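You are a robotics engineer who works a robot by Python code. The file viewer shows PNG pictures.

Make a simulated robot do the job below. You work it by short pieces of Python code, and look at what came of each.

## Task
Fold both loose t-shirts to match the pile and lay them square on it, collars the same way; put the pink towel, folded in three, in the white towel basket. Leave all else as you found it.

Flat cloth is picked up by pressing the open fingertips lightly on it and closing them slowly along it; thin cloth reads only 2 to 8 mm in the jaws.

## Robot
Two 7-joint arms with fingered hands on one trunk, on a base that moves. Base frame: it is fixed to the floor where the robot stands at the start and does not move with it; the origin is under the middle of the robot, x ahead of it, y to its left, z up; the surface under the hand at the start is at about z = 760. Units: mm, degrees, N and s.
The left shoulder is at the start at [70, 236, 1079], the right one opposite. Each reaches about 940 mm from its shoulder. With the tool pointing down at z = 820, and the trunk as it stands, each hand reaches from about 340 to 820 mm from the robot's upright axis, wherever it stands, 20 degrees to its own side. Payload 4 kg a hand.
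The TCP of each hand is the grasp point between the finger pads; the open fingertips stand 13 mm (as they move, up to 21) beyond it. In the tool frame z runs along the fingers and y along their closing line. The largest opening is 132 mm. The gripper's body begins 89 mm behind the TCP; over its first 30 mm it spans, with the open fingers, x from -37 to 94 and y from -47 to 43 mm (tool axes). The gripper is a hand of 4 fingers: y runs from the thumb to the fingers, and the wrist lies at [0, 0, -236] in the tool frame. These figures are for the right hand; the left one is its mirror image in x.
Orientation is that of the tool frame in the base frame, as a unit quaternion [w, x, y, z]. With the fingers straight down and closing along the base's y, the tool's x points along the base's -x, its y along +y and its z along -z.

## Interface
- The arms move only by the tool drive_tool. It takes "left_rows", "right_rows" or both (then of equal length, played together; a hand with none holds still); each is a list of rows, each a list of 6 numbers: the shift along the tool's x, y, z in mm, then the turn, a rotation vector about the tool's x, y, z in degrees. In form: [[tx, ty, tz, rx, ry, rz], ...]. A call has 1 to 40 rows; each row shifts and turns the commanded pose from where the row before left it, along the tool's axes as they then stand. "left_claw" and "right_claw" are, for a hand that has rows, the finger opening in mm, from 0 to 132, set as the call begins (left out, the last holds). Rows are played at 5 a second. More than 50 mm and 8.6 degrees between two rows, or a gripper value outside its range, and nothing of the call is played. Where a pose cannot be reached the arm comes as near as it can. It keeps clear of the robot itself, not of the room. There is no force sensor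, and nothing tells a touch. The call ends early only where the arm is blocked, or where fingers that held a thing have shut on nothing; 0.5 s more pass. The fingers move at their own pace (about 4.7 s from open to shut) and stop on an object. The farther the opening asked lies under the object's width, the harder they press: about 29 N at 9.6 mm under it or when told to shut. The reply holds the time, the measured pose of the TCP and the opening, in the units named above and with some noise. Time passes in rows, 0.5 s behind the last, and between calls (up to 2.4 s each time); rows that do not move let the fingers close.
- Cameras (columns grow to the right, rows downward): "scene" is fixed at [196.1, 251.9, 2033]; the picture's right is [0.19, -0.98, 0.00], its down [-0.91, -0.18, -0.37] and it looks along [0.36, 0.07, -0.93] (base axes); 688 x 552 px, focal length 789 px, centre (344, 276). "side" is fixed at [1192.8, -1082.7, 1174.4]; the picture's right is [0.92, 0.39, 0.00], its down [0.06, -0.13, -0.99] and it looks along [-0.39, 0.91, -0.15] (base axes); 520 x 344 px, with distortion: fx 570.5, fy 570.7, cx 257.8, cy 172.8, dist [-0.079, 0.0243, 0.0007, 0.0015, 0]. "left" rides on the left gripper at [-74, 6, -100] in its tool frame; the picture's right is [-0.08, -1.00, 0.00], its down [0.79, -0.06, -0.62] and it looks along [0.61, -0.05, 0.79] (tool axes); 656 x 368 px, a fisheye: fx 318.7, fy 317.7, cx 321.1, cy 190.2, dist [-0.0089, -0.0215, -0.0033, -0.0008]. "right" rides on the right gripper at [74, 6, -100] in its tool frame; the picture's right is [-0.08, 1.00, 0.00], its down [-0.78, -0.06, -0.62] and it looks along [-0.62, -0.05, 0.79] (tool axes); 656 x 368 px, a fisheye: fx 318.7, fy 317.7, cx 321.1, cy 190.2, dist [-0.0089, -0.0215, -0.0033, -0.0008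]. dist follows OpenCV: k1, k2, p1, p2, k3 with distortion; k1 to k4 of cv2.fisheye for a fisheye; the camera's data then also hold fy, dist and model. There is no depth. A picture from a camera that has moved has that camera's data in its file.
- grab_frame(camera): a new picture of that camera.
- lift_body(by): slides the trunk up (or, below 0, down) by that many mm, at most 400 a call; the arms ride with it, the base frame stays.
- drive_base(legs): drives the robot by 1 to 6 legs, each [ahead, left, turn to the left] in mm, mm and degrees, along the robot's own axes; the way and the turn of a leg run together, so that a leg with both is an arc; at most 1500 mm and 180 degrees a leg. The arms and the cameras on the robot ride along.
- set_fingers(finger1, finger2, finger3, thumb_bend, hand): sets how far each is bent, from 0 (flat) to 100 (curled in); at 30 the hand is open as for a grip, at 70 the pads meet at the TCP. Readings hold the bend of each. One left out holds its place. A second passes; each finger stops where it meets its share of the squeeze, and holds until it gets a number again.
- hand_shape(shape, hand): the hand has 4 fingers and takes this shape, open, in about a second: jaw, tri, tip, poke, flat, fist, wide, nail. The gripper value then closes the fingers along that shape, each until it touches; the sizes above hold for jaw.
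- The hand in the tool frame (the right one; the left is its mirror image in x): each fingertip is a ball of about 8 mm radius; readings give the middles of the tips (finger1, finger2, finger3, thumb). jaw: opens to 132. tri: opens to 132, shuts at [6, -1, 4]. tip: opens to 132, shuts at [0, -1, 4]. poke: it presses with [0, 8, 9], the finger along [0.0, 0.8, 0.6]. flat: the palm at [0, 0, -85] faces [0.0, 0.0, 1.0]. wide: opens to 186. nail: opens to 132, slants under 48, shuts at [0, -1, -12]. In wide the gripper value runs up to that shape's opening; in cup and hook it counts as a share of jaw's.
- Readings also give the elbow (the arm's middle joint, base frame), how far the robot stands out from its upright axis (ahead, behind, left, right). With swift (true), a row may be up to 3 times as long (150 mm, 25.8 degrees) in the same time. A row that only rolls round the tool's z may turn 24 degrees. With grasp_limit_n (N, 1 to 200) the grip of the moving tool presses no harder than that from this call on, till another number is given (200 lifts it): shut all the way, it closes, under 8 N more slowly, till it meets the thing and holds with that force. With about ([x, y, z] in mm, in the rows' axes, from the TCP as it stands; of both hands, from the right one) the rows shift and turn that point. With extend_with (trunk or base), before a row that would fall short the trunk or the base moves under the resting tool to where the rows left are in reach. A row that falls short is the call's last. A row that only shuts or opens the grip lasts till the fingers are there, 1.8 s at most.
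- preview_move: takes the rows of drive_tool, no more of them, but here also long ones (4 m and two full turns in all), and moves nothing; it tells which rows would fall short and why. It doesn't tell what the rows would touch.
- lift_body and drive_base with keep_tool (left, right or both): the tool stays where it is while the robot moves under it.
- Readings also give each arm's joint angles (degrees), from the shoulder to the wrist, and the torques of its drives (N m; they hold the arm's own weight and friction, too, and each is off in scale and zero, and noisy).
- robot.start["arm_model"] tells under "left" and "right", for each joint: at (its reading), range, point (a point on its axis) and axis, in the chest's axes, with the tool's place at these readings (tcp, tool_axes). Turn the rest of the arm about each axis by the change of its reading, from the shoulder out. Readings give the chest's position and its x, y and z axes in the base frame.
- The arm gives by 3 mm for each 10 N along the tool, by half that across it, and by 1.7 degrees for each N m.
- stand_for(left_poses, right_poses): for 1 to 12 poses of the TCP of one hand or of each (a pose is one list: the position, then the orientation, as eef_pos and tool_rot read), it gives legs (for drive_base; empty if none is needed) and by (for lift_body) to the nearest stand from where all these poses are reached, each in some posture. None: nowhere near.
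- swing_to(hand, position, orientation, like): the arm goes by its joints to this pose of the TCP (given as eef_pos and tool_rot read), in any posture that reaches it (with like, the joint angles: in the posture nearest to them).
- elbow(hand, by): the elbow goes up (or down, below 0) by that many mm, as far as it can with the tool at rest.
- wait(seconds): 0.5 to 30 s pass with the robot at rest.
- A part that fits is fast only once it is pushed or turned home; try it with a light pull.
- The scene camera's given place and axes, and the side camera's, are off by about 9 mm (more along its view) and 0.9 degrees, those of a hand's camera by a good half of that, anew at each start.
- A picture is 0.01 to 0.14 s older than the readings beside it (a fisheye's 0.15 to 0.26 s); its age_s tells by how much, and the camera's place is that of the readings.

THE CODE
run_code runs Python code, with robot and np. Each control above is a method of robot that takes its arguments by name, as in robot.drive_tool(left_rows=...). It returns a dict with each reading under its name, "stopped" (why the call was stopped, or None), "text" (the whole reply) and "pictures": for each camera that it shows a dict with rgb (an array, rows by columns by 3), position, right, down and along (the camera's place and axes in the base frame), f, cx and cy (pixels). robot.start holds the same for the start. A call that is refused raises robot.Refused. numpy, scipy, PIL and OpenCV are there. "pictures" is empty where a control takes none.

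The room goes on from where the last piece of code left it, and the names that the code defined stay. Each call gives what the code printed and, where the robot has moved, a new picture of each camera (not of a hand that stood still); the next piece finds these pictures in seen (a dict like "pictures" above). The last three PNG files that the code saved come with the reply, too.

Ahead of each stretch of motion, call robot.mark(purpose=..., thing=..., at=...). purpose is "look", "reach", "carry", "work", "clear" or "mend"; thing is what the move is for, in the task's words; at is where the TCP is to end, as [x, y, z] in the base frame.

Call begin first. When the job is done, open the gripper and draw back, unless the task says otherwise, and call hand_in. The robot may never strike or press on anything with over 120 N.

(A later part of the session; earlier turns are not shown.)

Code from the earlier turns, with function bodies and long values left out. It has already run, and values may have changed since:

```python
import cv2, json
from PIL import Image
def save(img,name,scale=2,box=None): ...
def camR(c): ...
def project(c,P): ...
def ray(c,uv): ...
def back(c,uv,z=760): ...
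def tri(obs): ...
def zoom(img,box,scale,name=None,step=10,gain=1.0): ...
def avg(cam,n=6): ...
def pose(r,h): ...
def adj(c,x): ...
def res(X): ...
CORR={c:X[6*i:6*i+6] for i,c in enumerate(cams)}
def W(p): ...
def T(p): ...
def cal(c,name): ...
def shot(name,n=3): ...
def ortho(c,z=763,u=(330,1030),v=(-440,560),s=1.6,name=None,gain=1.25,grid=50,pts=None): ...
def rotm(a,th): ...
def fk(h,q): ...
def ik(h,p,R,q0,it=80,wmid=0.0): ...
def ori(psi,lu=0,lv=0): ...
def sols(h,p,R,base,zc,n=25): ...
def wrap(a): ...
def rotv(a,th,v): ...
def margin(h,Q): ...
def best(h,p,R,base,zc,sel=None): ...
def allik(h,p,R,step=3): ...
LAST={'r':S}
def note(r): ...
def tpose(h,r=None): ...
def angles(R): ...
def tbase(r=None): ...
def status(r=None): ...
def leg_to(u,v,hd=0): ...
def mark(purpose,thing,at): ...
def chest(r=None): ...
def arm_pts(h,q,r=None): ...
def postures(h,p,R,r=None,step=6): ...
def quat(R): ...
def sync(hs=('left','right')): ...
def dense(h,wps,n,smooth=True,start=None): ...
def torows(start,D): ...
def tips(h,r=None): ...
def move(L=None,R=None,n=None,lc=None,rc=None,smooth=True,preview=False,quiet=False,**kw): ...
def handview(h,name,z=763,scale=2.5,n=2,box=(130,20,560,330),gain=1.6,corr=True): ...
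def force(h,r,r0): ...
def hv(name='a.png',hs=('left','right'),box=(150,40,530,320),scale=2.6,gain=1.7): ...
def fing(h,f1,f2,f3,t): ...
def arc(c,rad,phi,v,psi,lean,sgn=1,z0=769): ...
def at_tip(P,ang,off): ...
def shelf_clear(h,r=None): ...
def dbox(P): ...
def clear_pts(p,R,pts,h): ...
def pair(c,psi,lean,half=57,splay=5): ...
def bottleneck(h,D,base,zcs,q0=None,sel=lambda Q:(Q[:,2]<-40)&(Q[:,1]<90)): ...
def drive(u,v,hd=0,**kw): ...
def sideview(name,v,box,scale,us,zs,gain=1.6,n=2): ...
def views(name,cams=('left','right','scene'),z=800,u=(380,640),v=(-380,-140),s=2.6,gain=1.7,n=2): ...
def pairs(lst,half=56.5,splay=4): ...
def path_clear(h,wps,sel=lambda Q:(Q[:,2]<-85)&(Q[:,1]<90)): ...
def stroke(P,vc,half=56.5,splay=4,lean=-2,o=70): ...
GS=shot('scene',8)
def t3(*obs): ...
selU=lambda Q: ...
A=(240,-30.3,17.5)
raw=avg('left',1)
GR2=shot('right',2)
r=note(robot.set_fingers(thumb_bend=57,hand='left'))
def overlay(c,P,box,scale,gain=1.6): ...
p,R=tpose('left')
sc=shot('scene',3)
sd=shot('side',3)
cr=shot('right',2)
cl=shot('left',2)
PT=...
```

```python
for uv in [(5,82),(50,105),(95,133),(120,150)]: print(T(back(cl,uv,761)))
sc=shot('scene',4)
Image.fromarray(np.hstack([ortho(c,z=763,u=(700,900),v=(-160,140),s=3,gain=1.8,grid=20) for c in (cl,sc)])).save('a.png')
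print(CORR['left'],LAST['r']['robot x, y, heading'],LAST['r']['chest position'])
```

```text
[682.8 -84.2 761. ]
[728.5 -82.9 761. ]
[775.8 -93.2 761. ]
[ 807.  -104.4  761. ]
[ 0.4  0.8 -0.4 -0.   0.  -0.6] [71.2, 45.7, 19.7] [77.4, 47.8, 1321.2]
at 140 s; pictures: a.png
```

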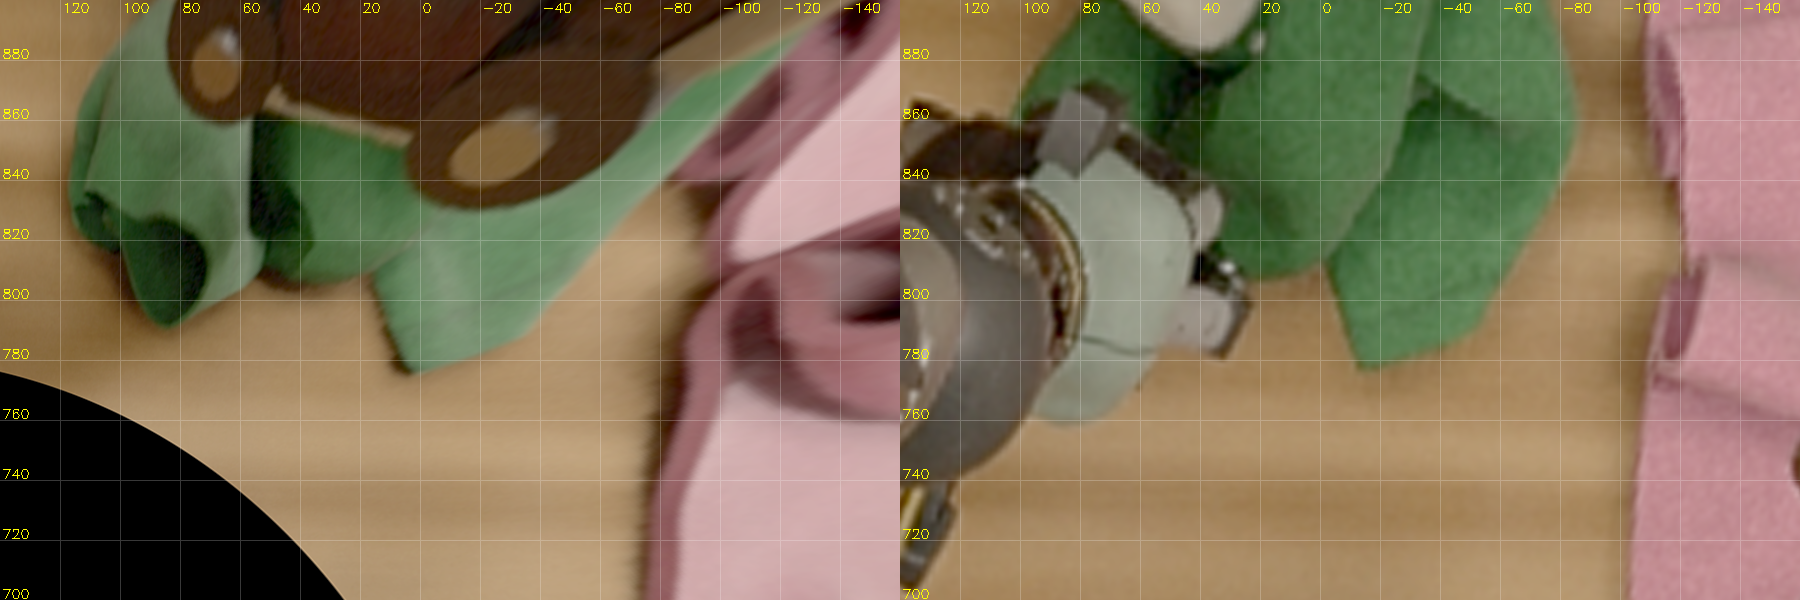

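```python
r=fing('left',86,58,86,58)
r=note(robot.wait(seconds=0.6)); print(r['left_bend'],r['left_fingertips'],tips('left'))
```

```text
left open 17.3 [88.0, 57.0, 88.0, 58.0] [[-23.3, -16.7, -22.3], [-0.4, 28.7, 4.9], [22.9, -15.5, -21.7], [0.4, -23.9, -0.4]]
[86.0, 57.0, 86.0, 57.0] [[-22.9, -14.9, -19.0], [-0.4, 28.7, 4.9], [23.2, -14.8, -18.7], [-0.5, -31.8, 3.3]] [[787.4 111.1 814.8]
 [793.5  57.3 807.8]
 [820.3  92.  840.9]
 [822.9 110.3 809.3]]
at 142 s; pictures: scene, left, side
```

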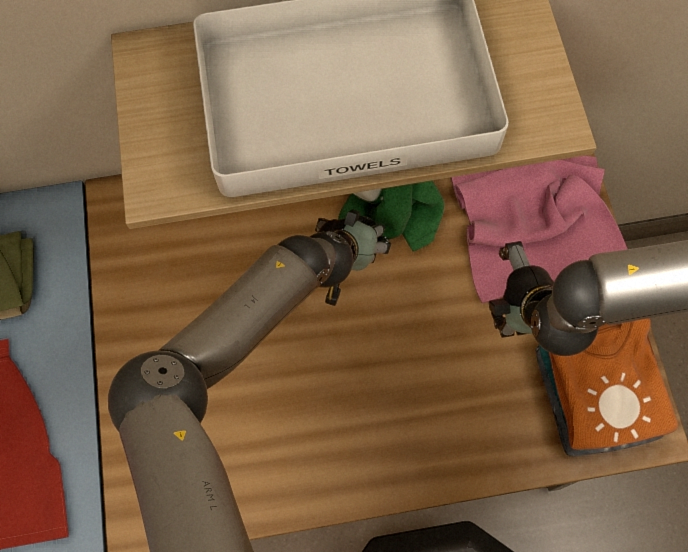

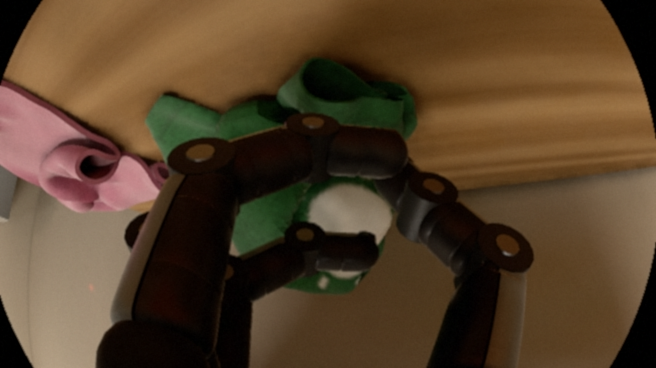

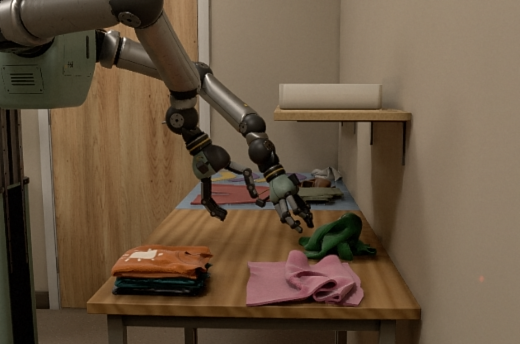

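```python
r0=LAST['r']
r=move(L=[(816,79,792)+A,(817.5,78.5,774)+A],n=[3,4]); print(force('left',r,r0),tips('left'))
hv('a.png',hs=('left',),box=(120,0,520,300),scale=3,gain=2.1)
```

```text
["left joints allow a turn about the tool's z of: [210.0, -280.0]"]
left at [817.2  78.5 775.3] [-120.1  -30.4   17.2] err [-0.3  0.   1.3] open 20.7 q [  69.   15. -111.   54.  -23.   -8.    9.] tip z [769.9 762.9 796.  764.5]
[-0.6  0.3  3.1] [[799.  106.3 777.9]
 [805.   52.5 770.9]
 [831.8  87.  804. ]
 [834.4 105.3 772.5]]
at 144 s; pictures: scene, left, side, a.png
```

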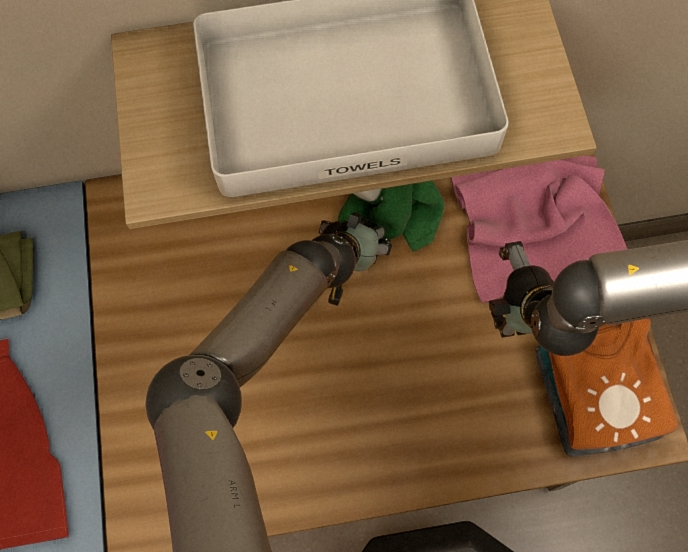

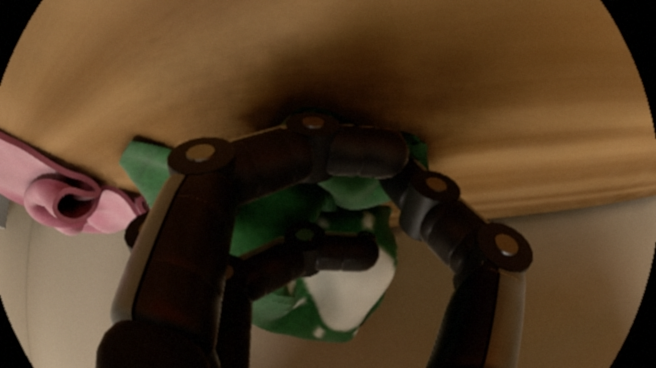

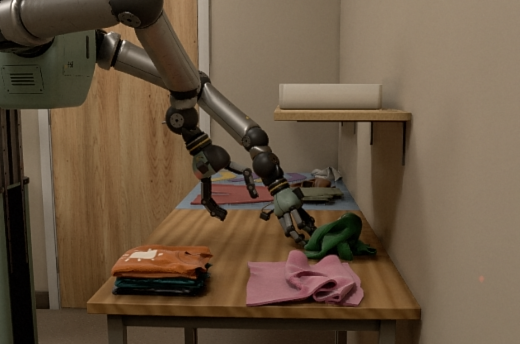

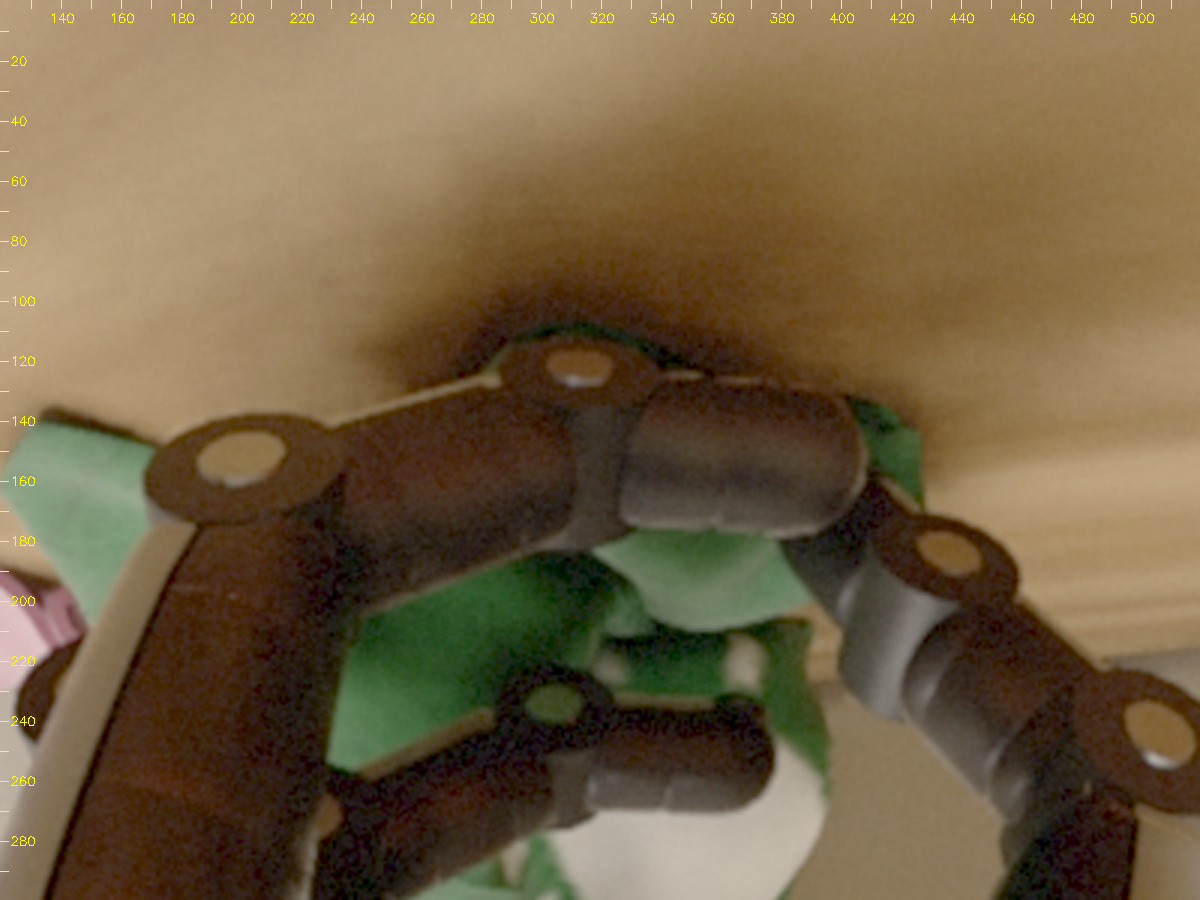

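```python
mark('work','green t-shirt, pinch its open end',(817,78,774))
r=note(robot.set_fingers(finger2=70,thumb_bend=70,hand='left')); print(r['left_bend'],r['left_fingertips'])
mark('carry','green t-shirt, out from under the shelf',(660,150,860))
r=move(L=[(808,82,792)+A,(745,112,825)+A,(660,150,860)+A],n=[3,4,4]); print(r['left_bend'],r['left_fingertips'])
zoom(avg('side',2)['rgb'],(200,150,400,290),7,'b.png',gain=1.9)
```

```text
[86.0, 68.0, 86.0, 69.0] [[-22.9, -14.9, -19.0], [0.1, 9.4, 5.7], [23.2, -14.8, -18.7], [0.2, -11.6, 4.3]]
["left joints allow a turn about the tool's z of: [200.0, -250.0]"]
left at [659.1 150.5 859.9] [-120.   -30.4   17.5] err [-0.9  0.5 -0.1] open 17.5 q [  78.   46. -114.  107.  -25.  -30.   14.] tip z [854.3 847.3 880.5 848.5]
[86.0, 69.0, 86.0, 70.0] [[-22.9, -14.9, -19.0], [0.1, 9.4, 5.7], [23.2, -14.8, -18.7], [0.2, -11.6, 4.3]]
at 148 s; pictures: scene, left, side, b.png
```

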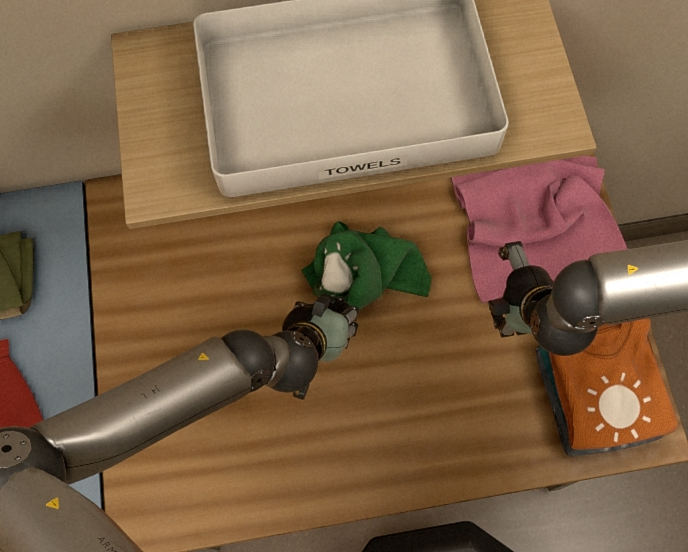

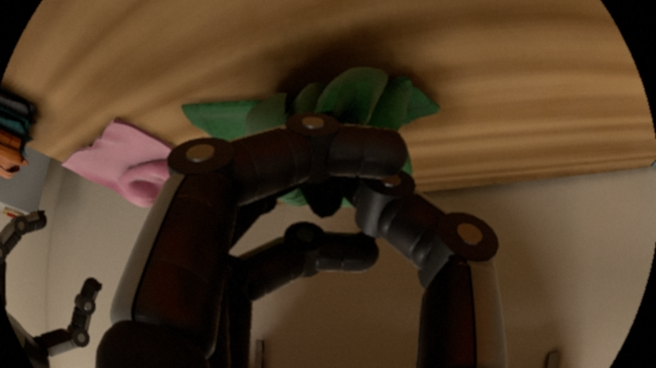

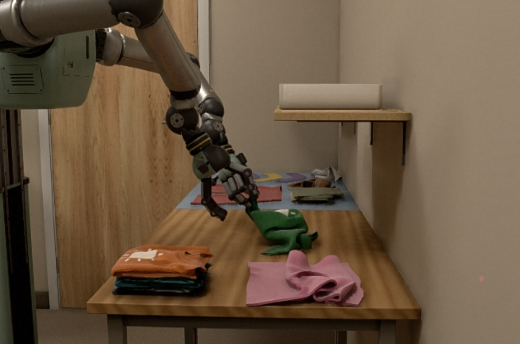

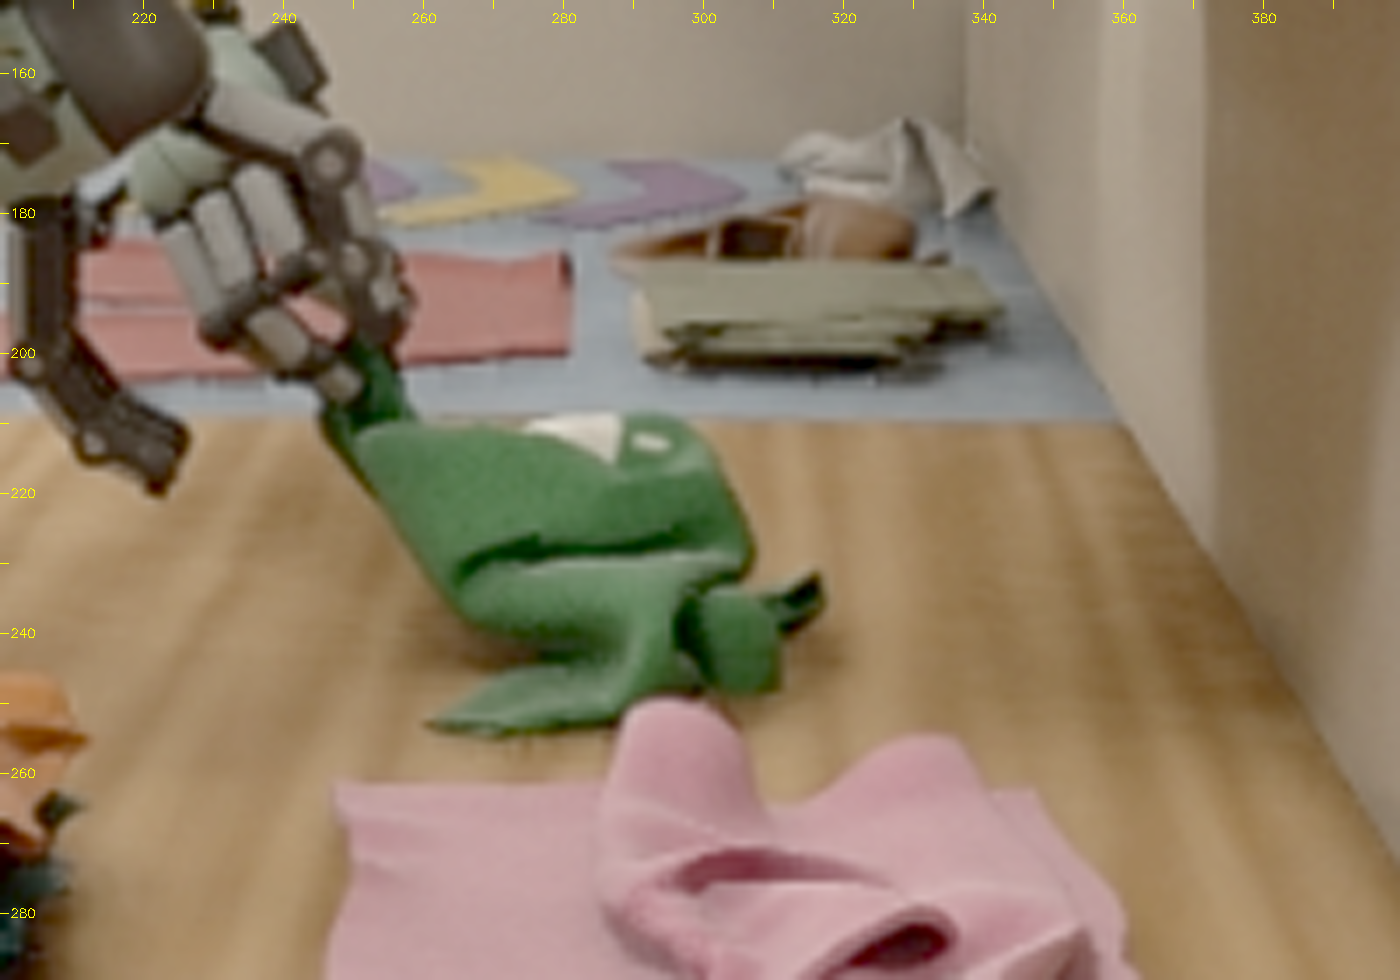

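```python
mark('carry','green t-shirt, let it hang open',(590,170,1260))
kw=dict(L=[(605,165,940,235,-28,15),(585,170,1080,225,-25,10),(585,170,1270,215,-25,8)],n=[4,5,7])
move(**kw,preview=True); print(path_clear('left',kw['L'],selU))
r=move(**kw); print(r['left_bend'],r['left_fingertips'])
zoom(avg('side',3)['rgb'],(150,30,330,270),5.5,'b.png',gain=2.0)
```

```text
left rows 16 max step 29.7 2.8
every row is in reach
[142.1, 141.1, 212.8]
["left joints allow a turn about the tool's z of: [200.0, -140.0]"]
left at [ 584.4  170.4 1270. ] [-144.9  -24.8    7.7] err [-0.6  0.4  0. ] open 17.5 q [ 143.   43. -108.  124.  -72.   19.   29.] tip z [1275.1 1254.4 1290.8 1261.3]
[86.0, 69.0, 86.0, 70.0] [[-22.9, -14.9, -19.0], [0.1, 9.4, 5.7], [23.2, -14.8, -18.7], [0.2, -11.6, 4.3]]
at 153 s; pictures: scene, left, side, b.png
```

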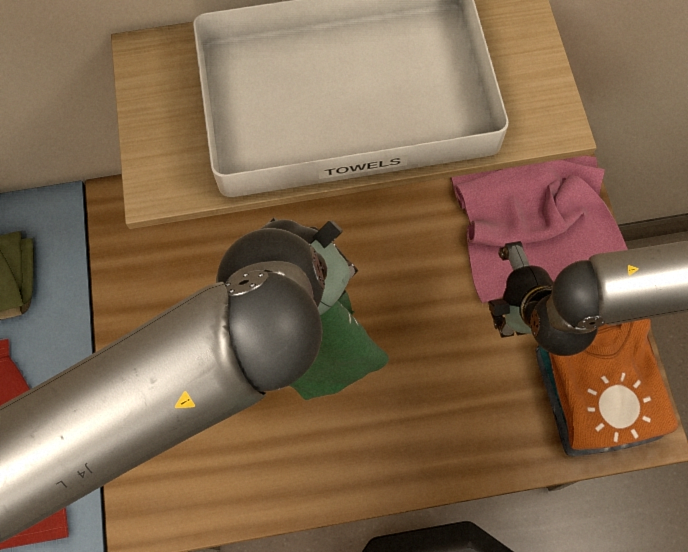

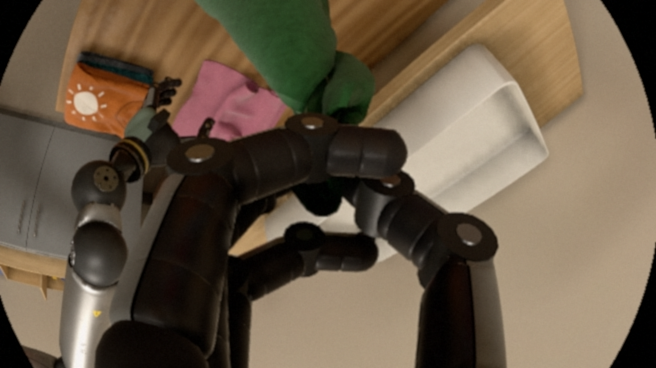

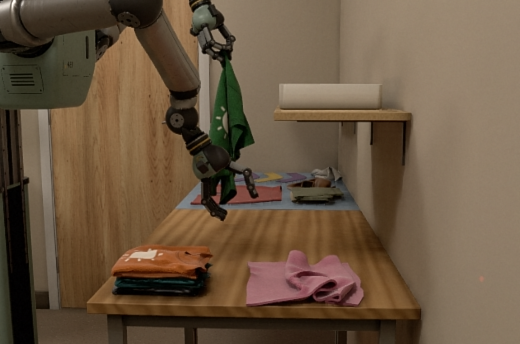

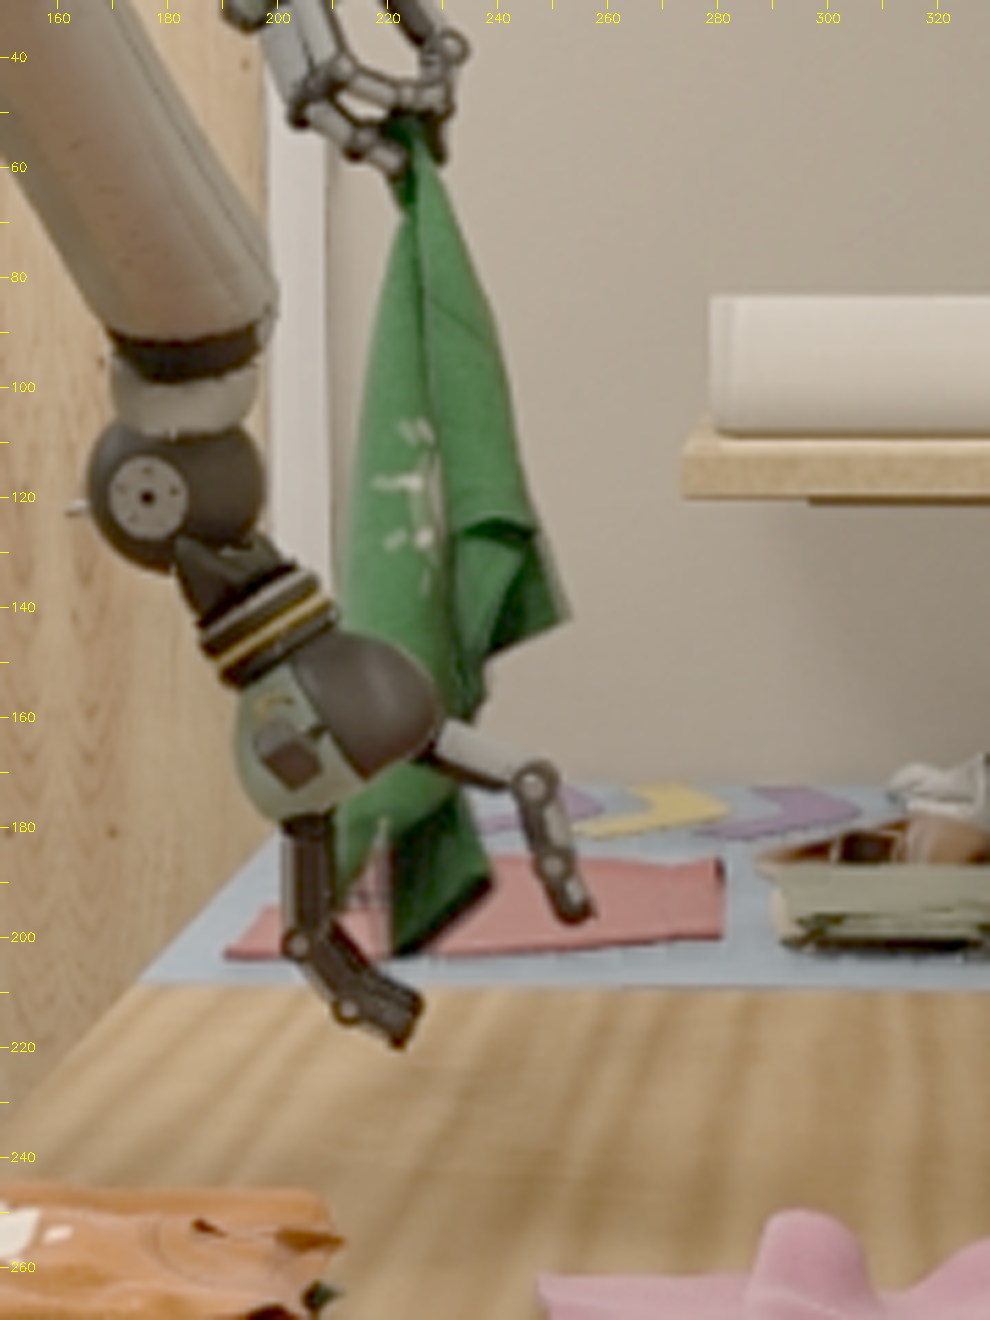

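```python
cr=shot('right',3); zoom(cr['rgb'],(100,150,560,368),3.5,'a.png',gain=2.0)
sc=shot('scene',3); zoom(sc['rgb'],(270,280,410,420),7,'b.png',gain=2.0)
cl=shot('left',3); zoom(cl['rgb'],(160,0,420,150),5,'c.png',gain=2.0)
```

```text
at 156 s; pictures: a.png, b.png, c.png
```

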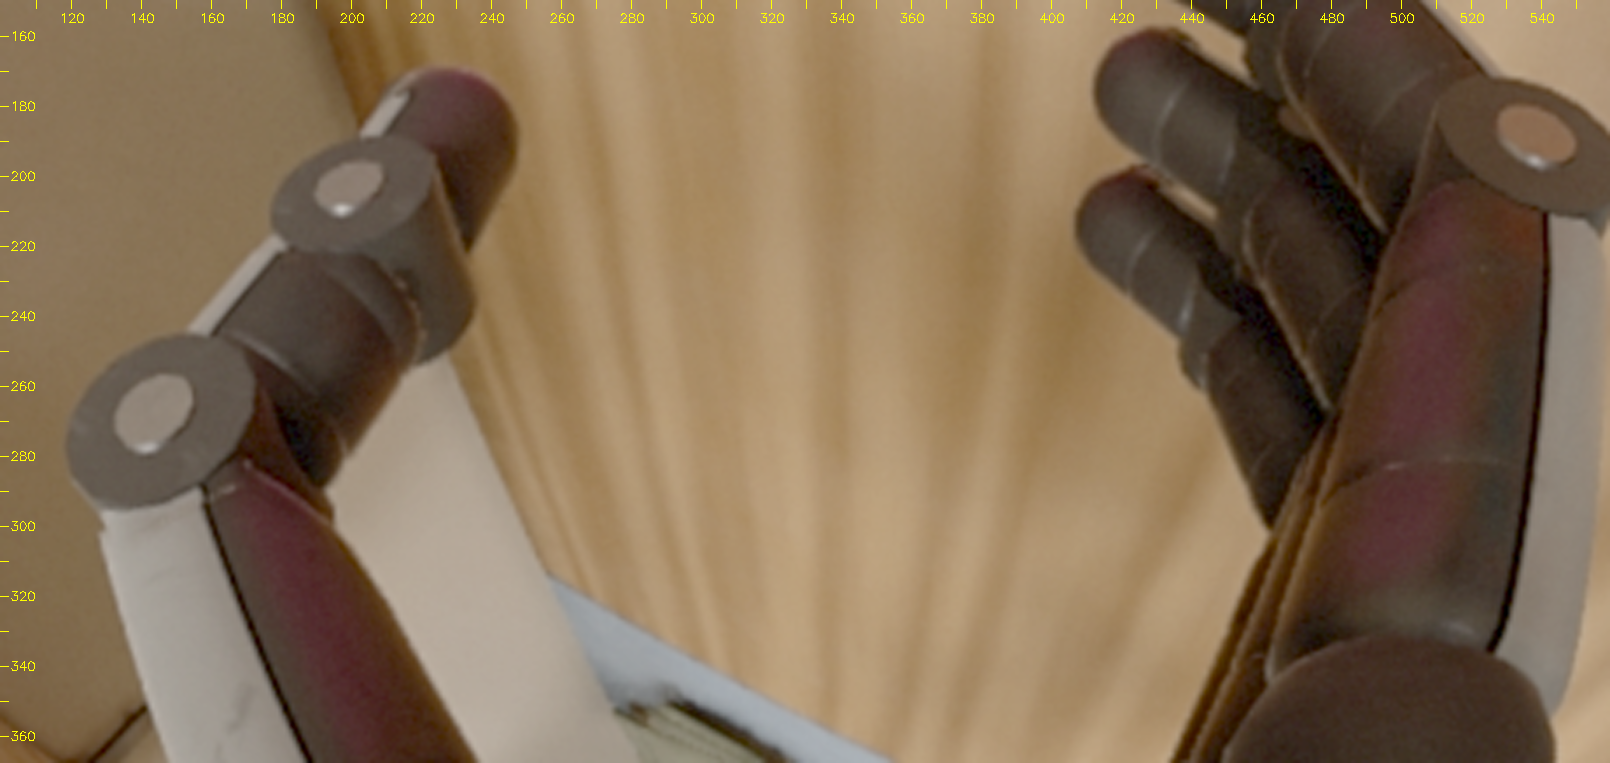

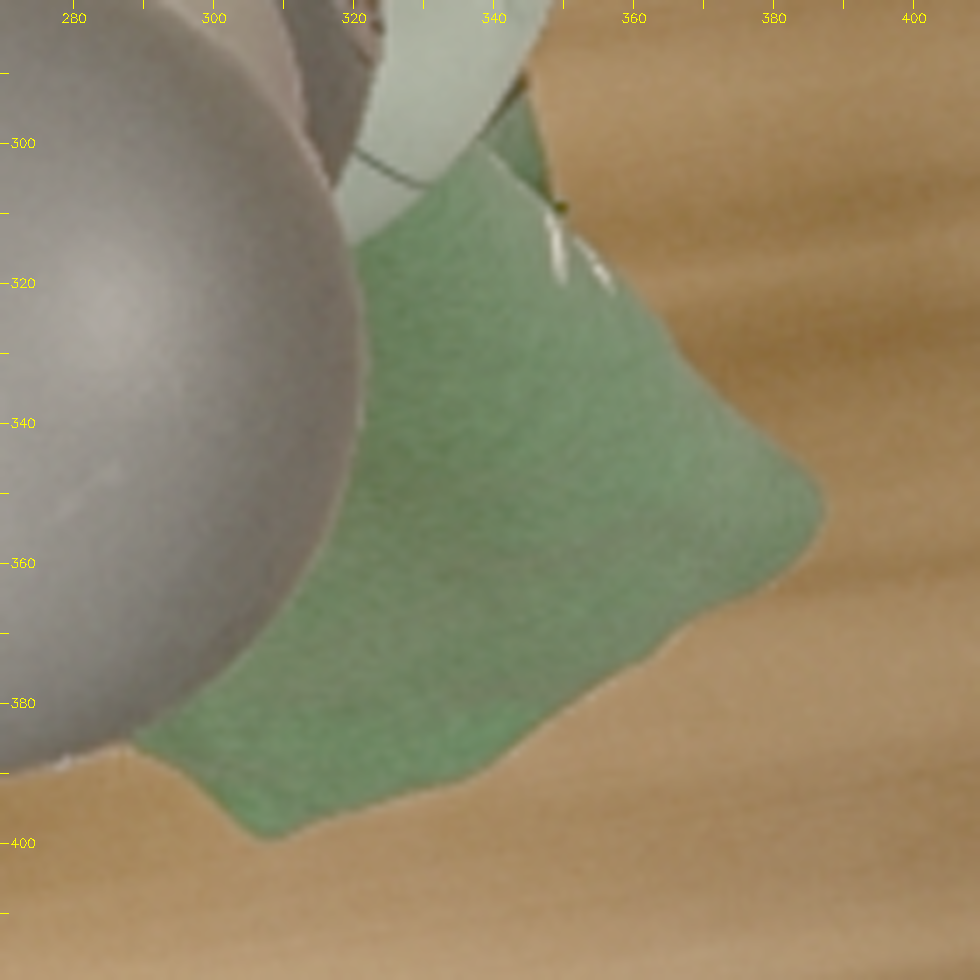

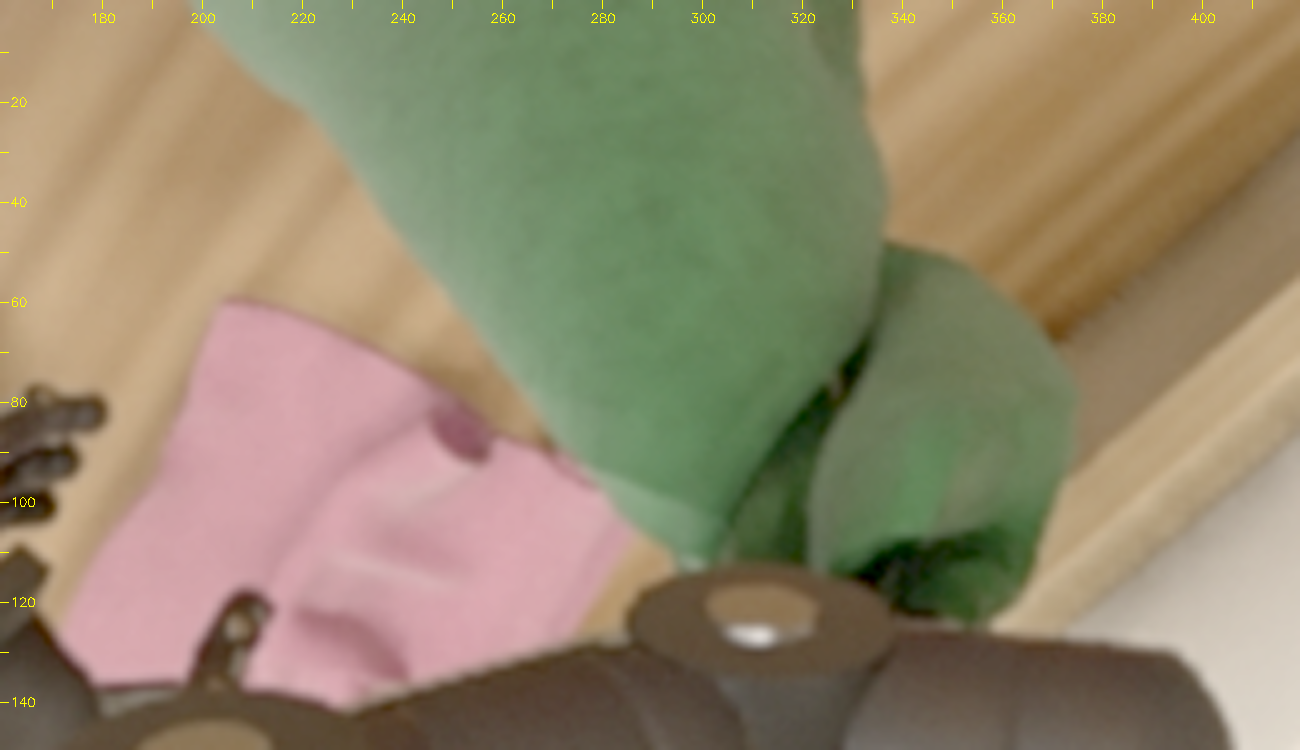

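```python
sd=shot('side',2)
for uv in [(307,399),(387,352),(288,386),(337,390)]:
    print(uv,[(np.round(T(back(sc,uv,z))).astype(int).tolist(),np.round(project(sd,back(sc,uv,z))).astype(int).tolist()) for z in (850,900,950,1000,1050)])
def side_at(sd,uv,v):
    d=T(ray(sd,uv)[0]); o=T(sd['position']); return o+d*(v-o[1])/d[1]
for uv in [(222,203),(239,190),(210,192),(253,142),(246,126),(211,135)]: print(uv,side_at(sd,uv,170))
```

```text
(307, 399) [([534, 203, 850], [210, 203]), ([523, 202, 900], [206, 186]), ([512, 200, 950], [202, 169]), ([500, 199, 1000], [198, 152]), ([489, 198, 1050], [194, 135])]
(387, 352) [([584, 71, 850], [222, 212]), ([571, 76, 900], [217, 194]), ([558, 80, 950], [212, 175]), ([545, 84, 1000], [208, 157]), ([531, 89, 1050], [203, 138])]
(288, 386) [([558, 228, 850], [219, 201]), ([546, 226, 900], [215, 185]), ([534, 223, 950], [211, 168]), ([522, 221, 1000], [206, 151]), ([510, 219, 1050], [202, 134])]
(337, 390) [([539, 156, 850], [210, 206]), ([528, 157, 900], [206, 188]), ([517, 158, 950], [202, 171]), ([506, 158, 1000], [197, 153]), ([494, 159, 1050], [193, 136])]
(222, 203) [572.7 170.  855.6]
(239, 190) [622.2 170.  893.8]
(210, 192) [538.4 170.  887.5]
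(253, 142) [ 663.   170.  1031.7]
(246, 126) [ 643.4  170.  1076.9]
(211, 135) [ 543.8  170.  1051.5]
at 156 s; pictures: none, as the robot has not moved
```

```python
mark('reach','green t-shirt, hem corner',(450,-60,990))
r=note(robot.drive_base(legs=[leg_to(10,30)],keep_tool='left')); sync(); status()
kw=dict(L=[(588,170,1270,265,-22,8),(590,170,1270,315,-18,8)],R=[(510,-95,950,150,-34,-15),(455,-70,990,120,-35,-35)],n=[8,8])
move(**kw,preview=True)
```

```text
t 157.8 base [13.1 28.8  0.1] chest z 1321.2
left [ 583.8  169.6 1270.6] [-144.7  -25.2    7.7] open 17.5 q [ 138.1   36.3 -111.2  109.7  -69.5   16.8   20.6] elbow [ 287.6  448.  1535.1]
right [ 565.7 -106.5  910.9] [179.8 -32.1   0.1] open 69.7 q [  97.4   28.3 -126.3  114.4  -51.9  -38.6  -10. ] elbow [ 399.8 -346.8 1344.2]
left rows 16 max step 0.7 6.3
right rows 16 max step 9.3 5.2
every row is in reach
at 158 s; pictures: scene, right, side
```

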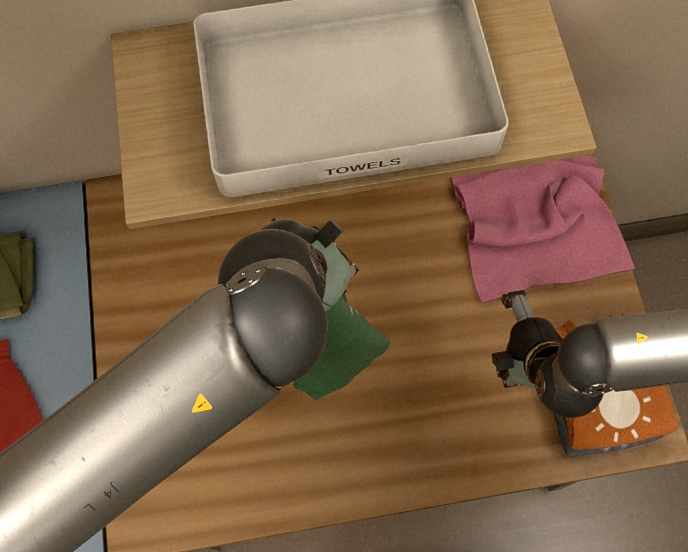

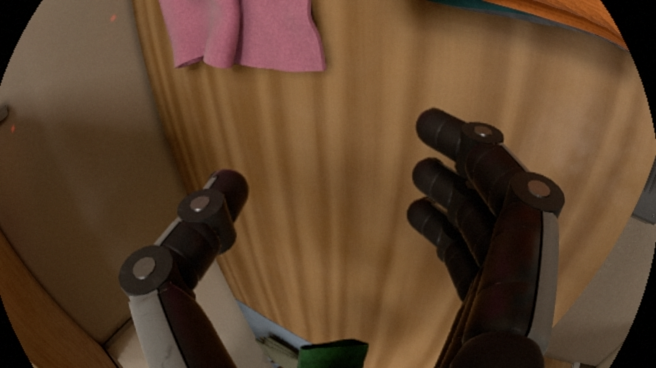

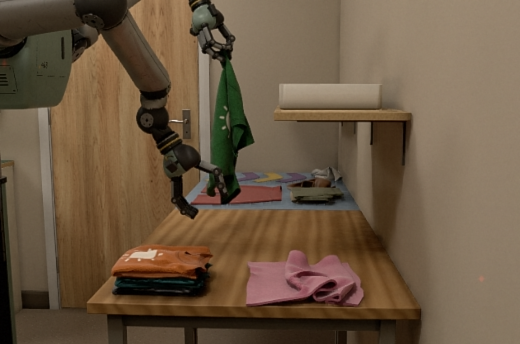

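```python
r=move(**kw)
r=note(robot.wait(seconds=1))
sd=shot('side',3); zoom(sd['rgb'],(150,30,330,230),5.5,'b.png',gain=2.0)
cr=shot('right',3); zoom(cr['rgb'],(150,120,520,368),4,'a.png',gain=2.0)
sc=shot('scene',3); zoom(sc['rgb'],(260,260,420,420),6,'c.png',gain=2.0)
```

```text
["left joints allow a turn about the tool's z of: [300.0, -60.0]", "right joints allow a turn about the tool's z of: [160.0, -180.0]"]
left at [ 591.2  169.9 1269.9] [-45.1 -17.7   8. ] err [ 1.2 -0.1 -0.1] open 17.5 q [ 137.   33. -112.  101.  -72.   25.  115.] tip z [1272.5 1259.5 1277.7 1254.3]
right at [455.4 -71.  990.2] [120.  -34.9 -35.1] err [ 0.4 -1.   0.2] open 69.7 q [  86.   67. -121.  140.  -10.  -34.    6.] tip z [ 969.5  987.4 1004.   971.6]
at 164 s; pictures: scene, right, left, side, b.png, a.png, c.png
```

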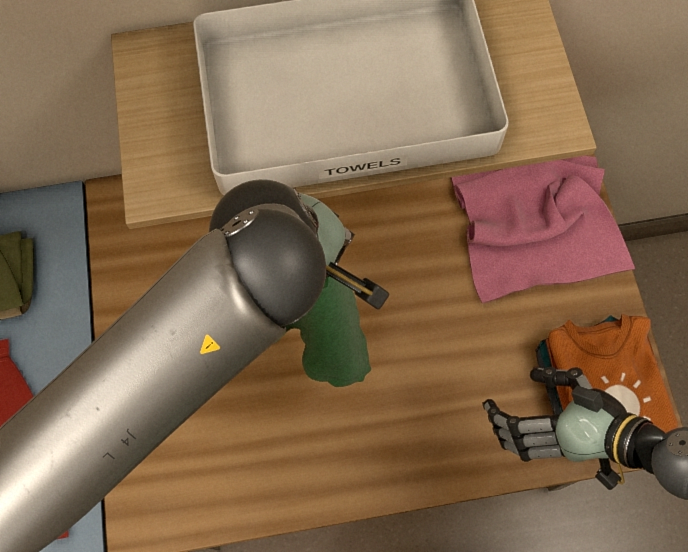

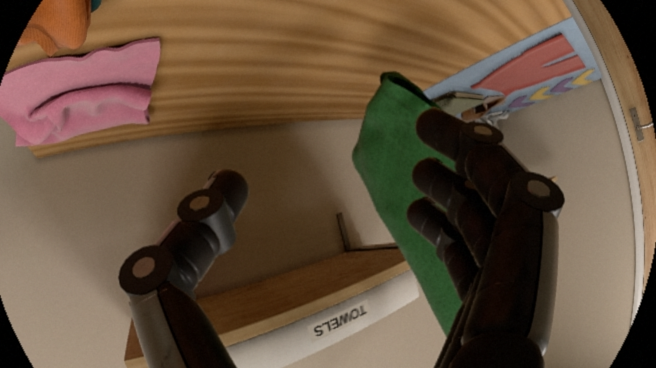

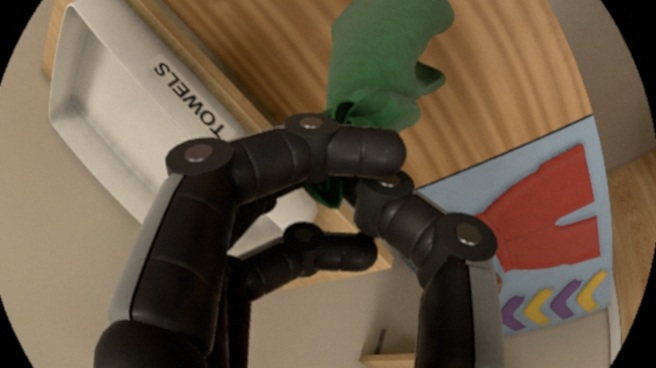

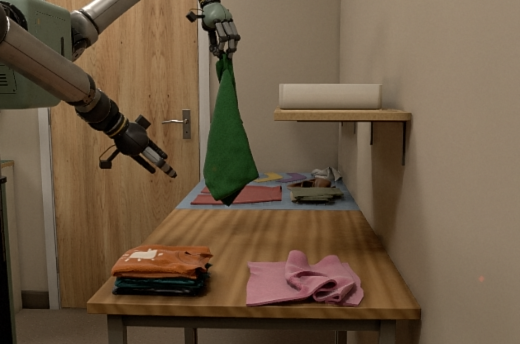

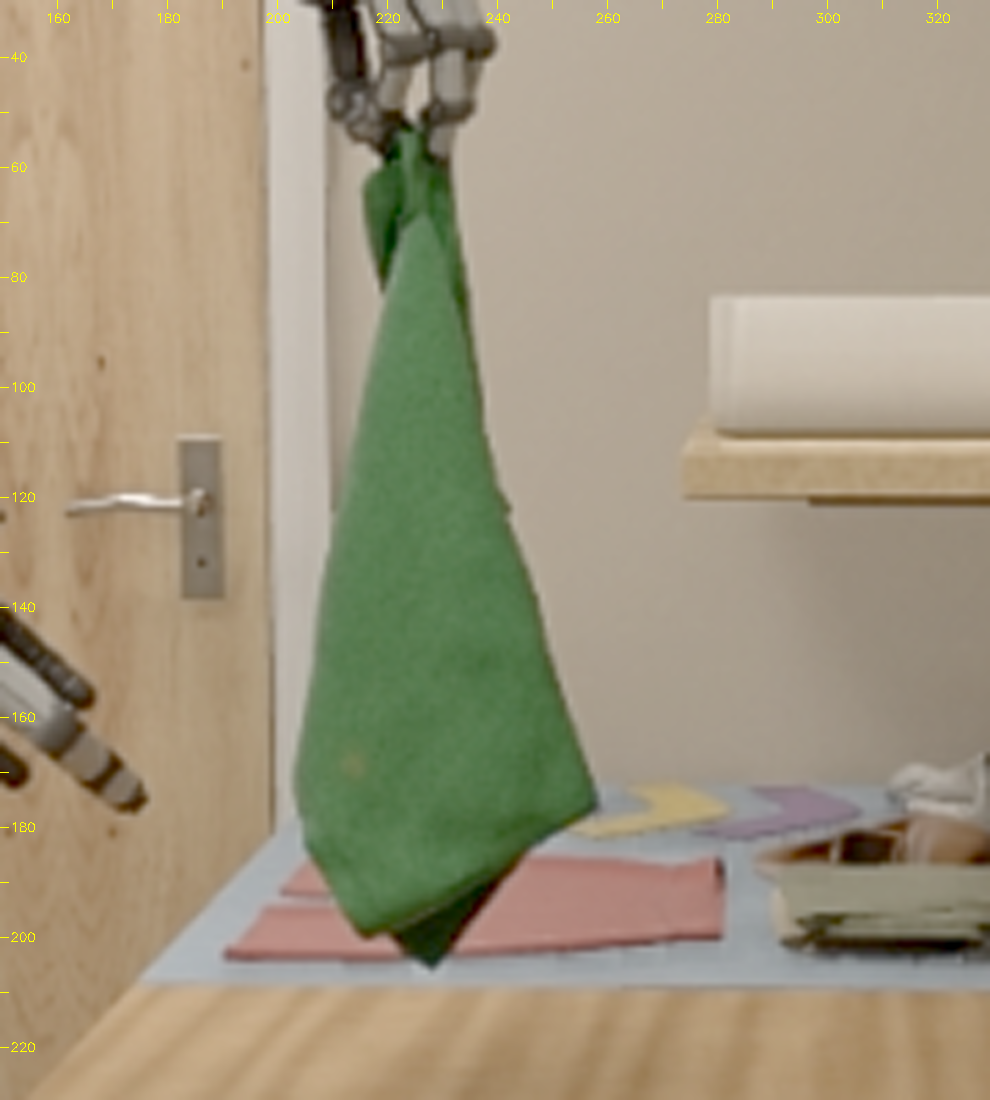

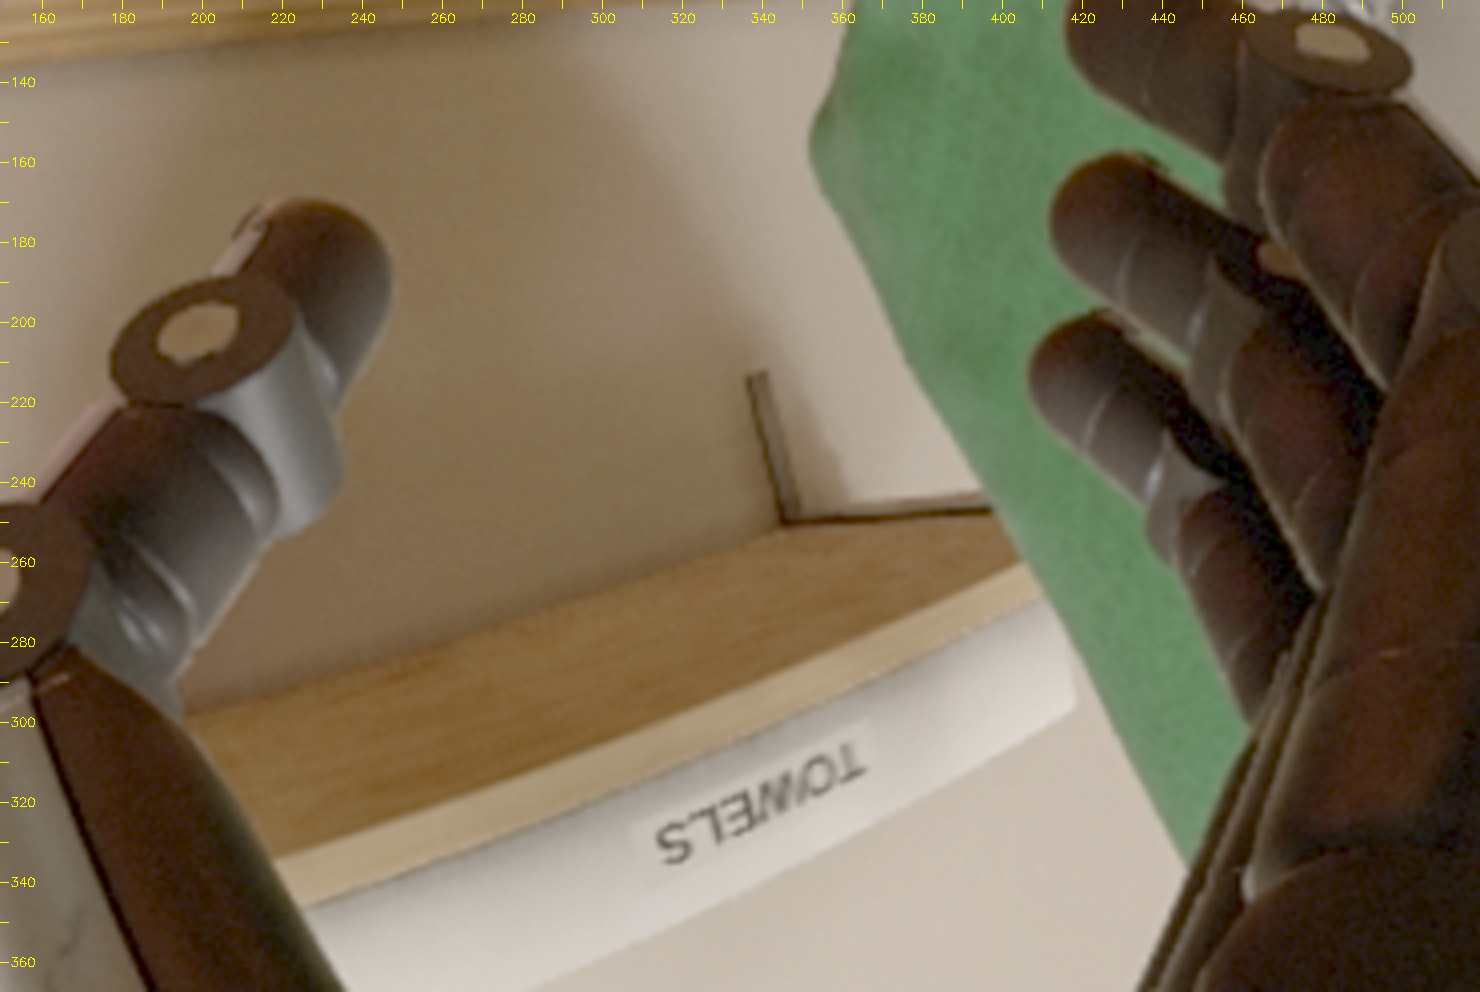

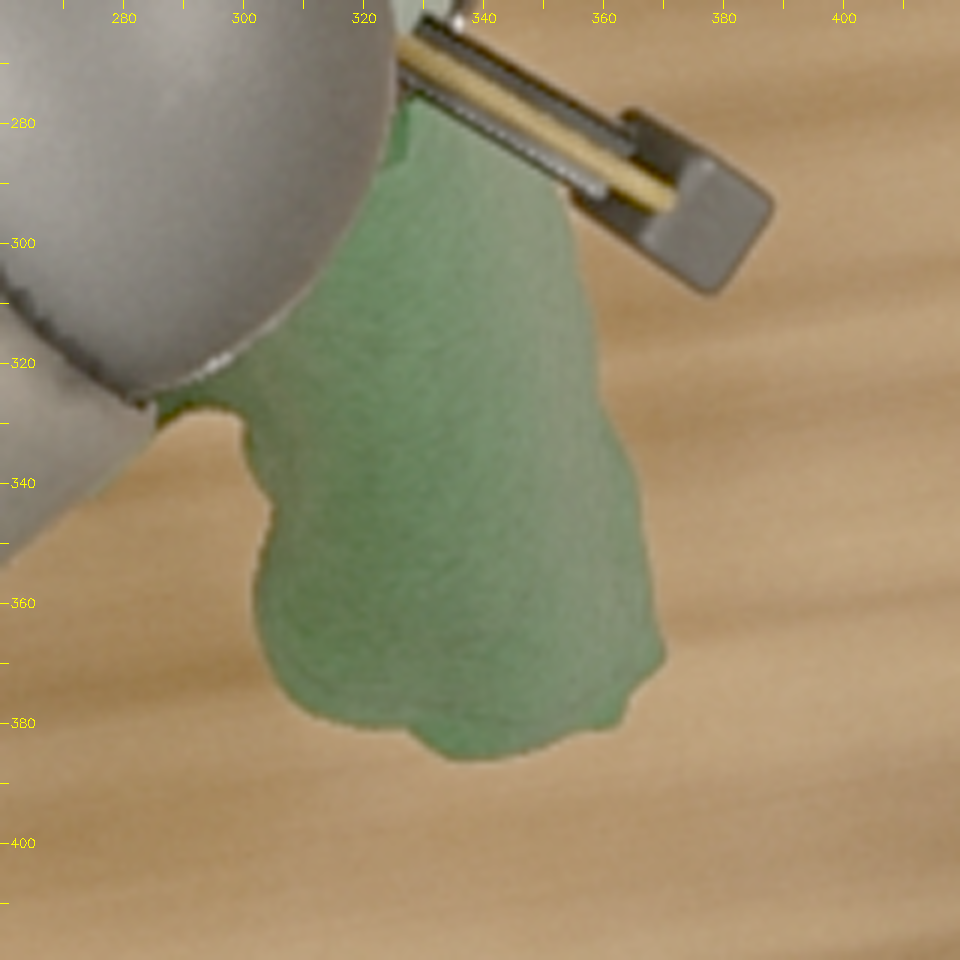

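```python
cr=shot('right',4); cl=shot('left',4); sd=shot('side',6)
Image.fromarray(np.hstack([zoom(cr['rgb'],(340,55,460,175),7,gain=2.2),zoom(sd['rgb'],(195,150,265,220),12,gain=2.2)])).save('a.png')
zoom(cl['rgb'],(300,0,480,215),5,'b.png',gain=2.2)
print(t3((sd,(216,199.5)),(cr,(384,74)),(sc,(361,380))))
print(t3((sd,(216,199.5)),(cr,(384,74))))
print(t3((sd,(258,176)),(cr,(353,155))))
```

```text
(array([555.1, 116.7, 873.6]), array([ 7.3,  6. , 12.2]))
(array([561.8, 114.9, 874.9]), array([1.5, 1.5]))
(array([678.2, 137.7, 938.2]), array([1.2, 1.2]))
at 164 s; pictures: a.png, b.png
```

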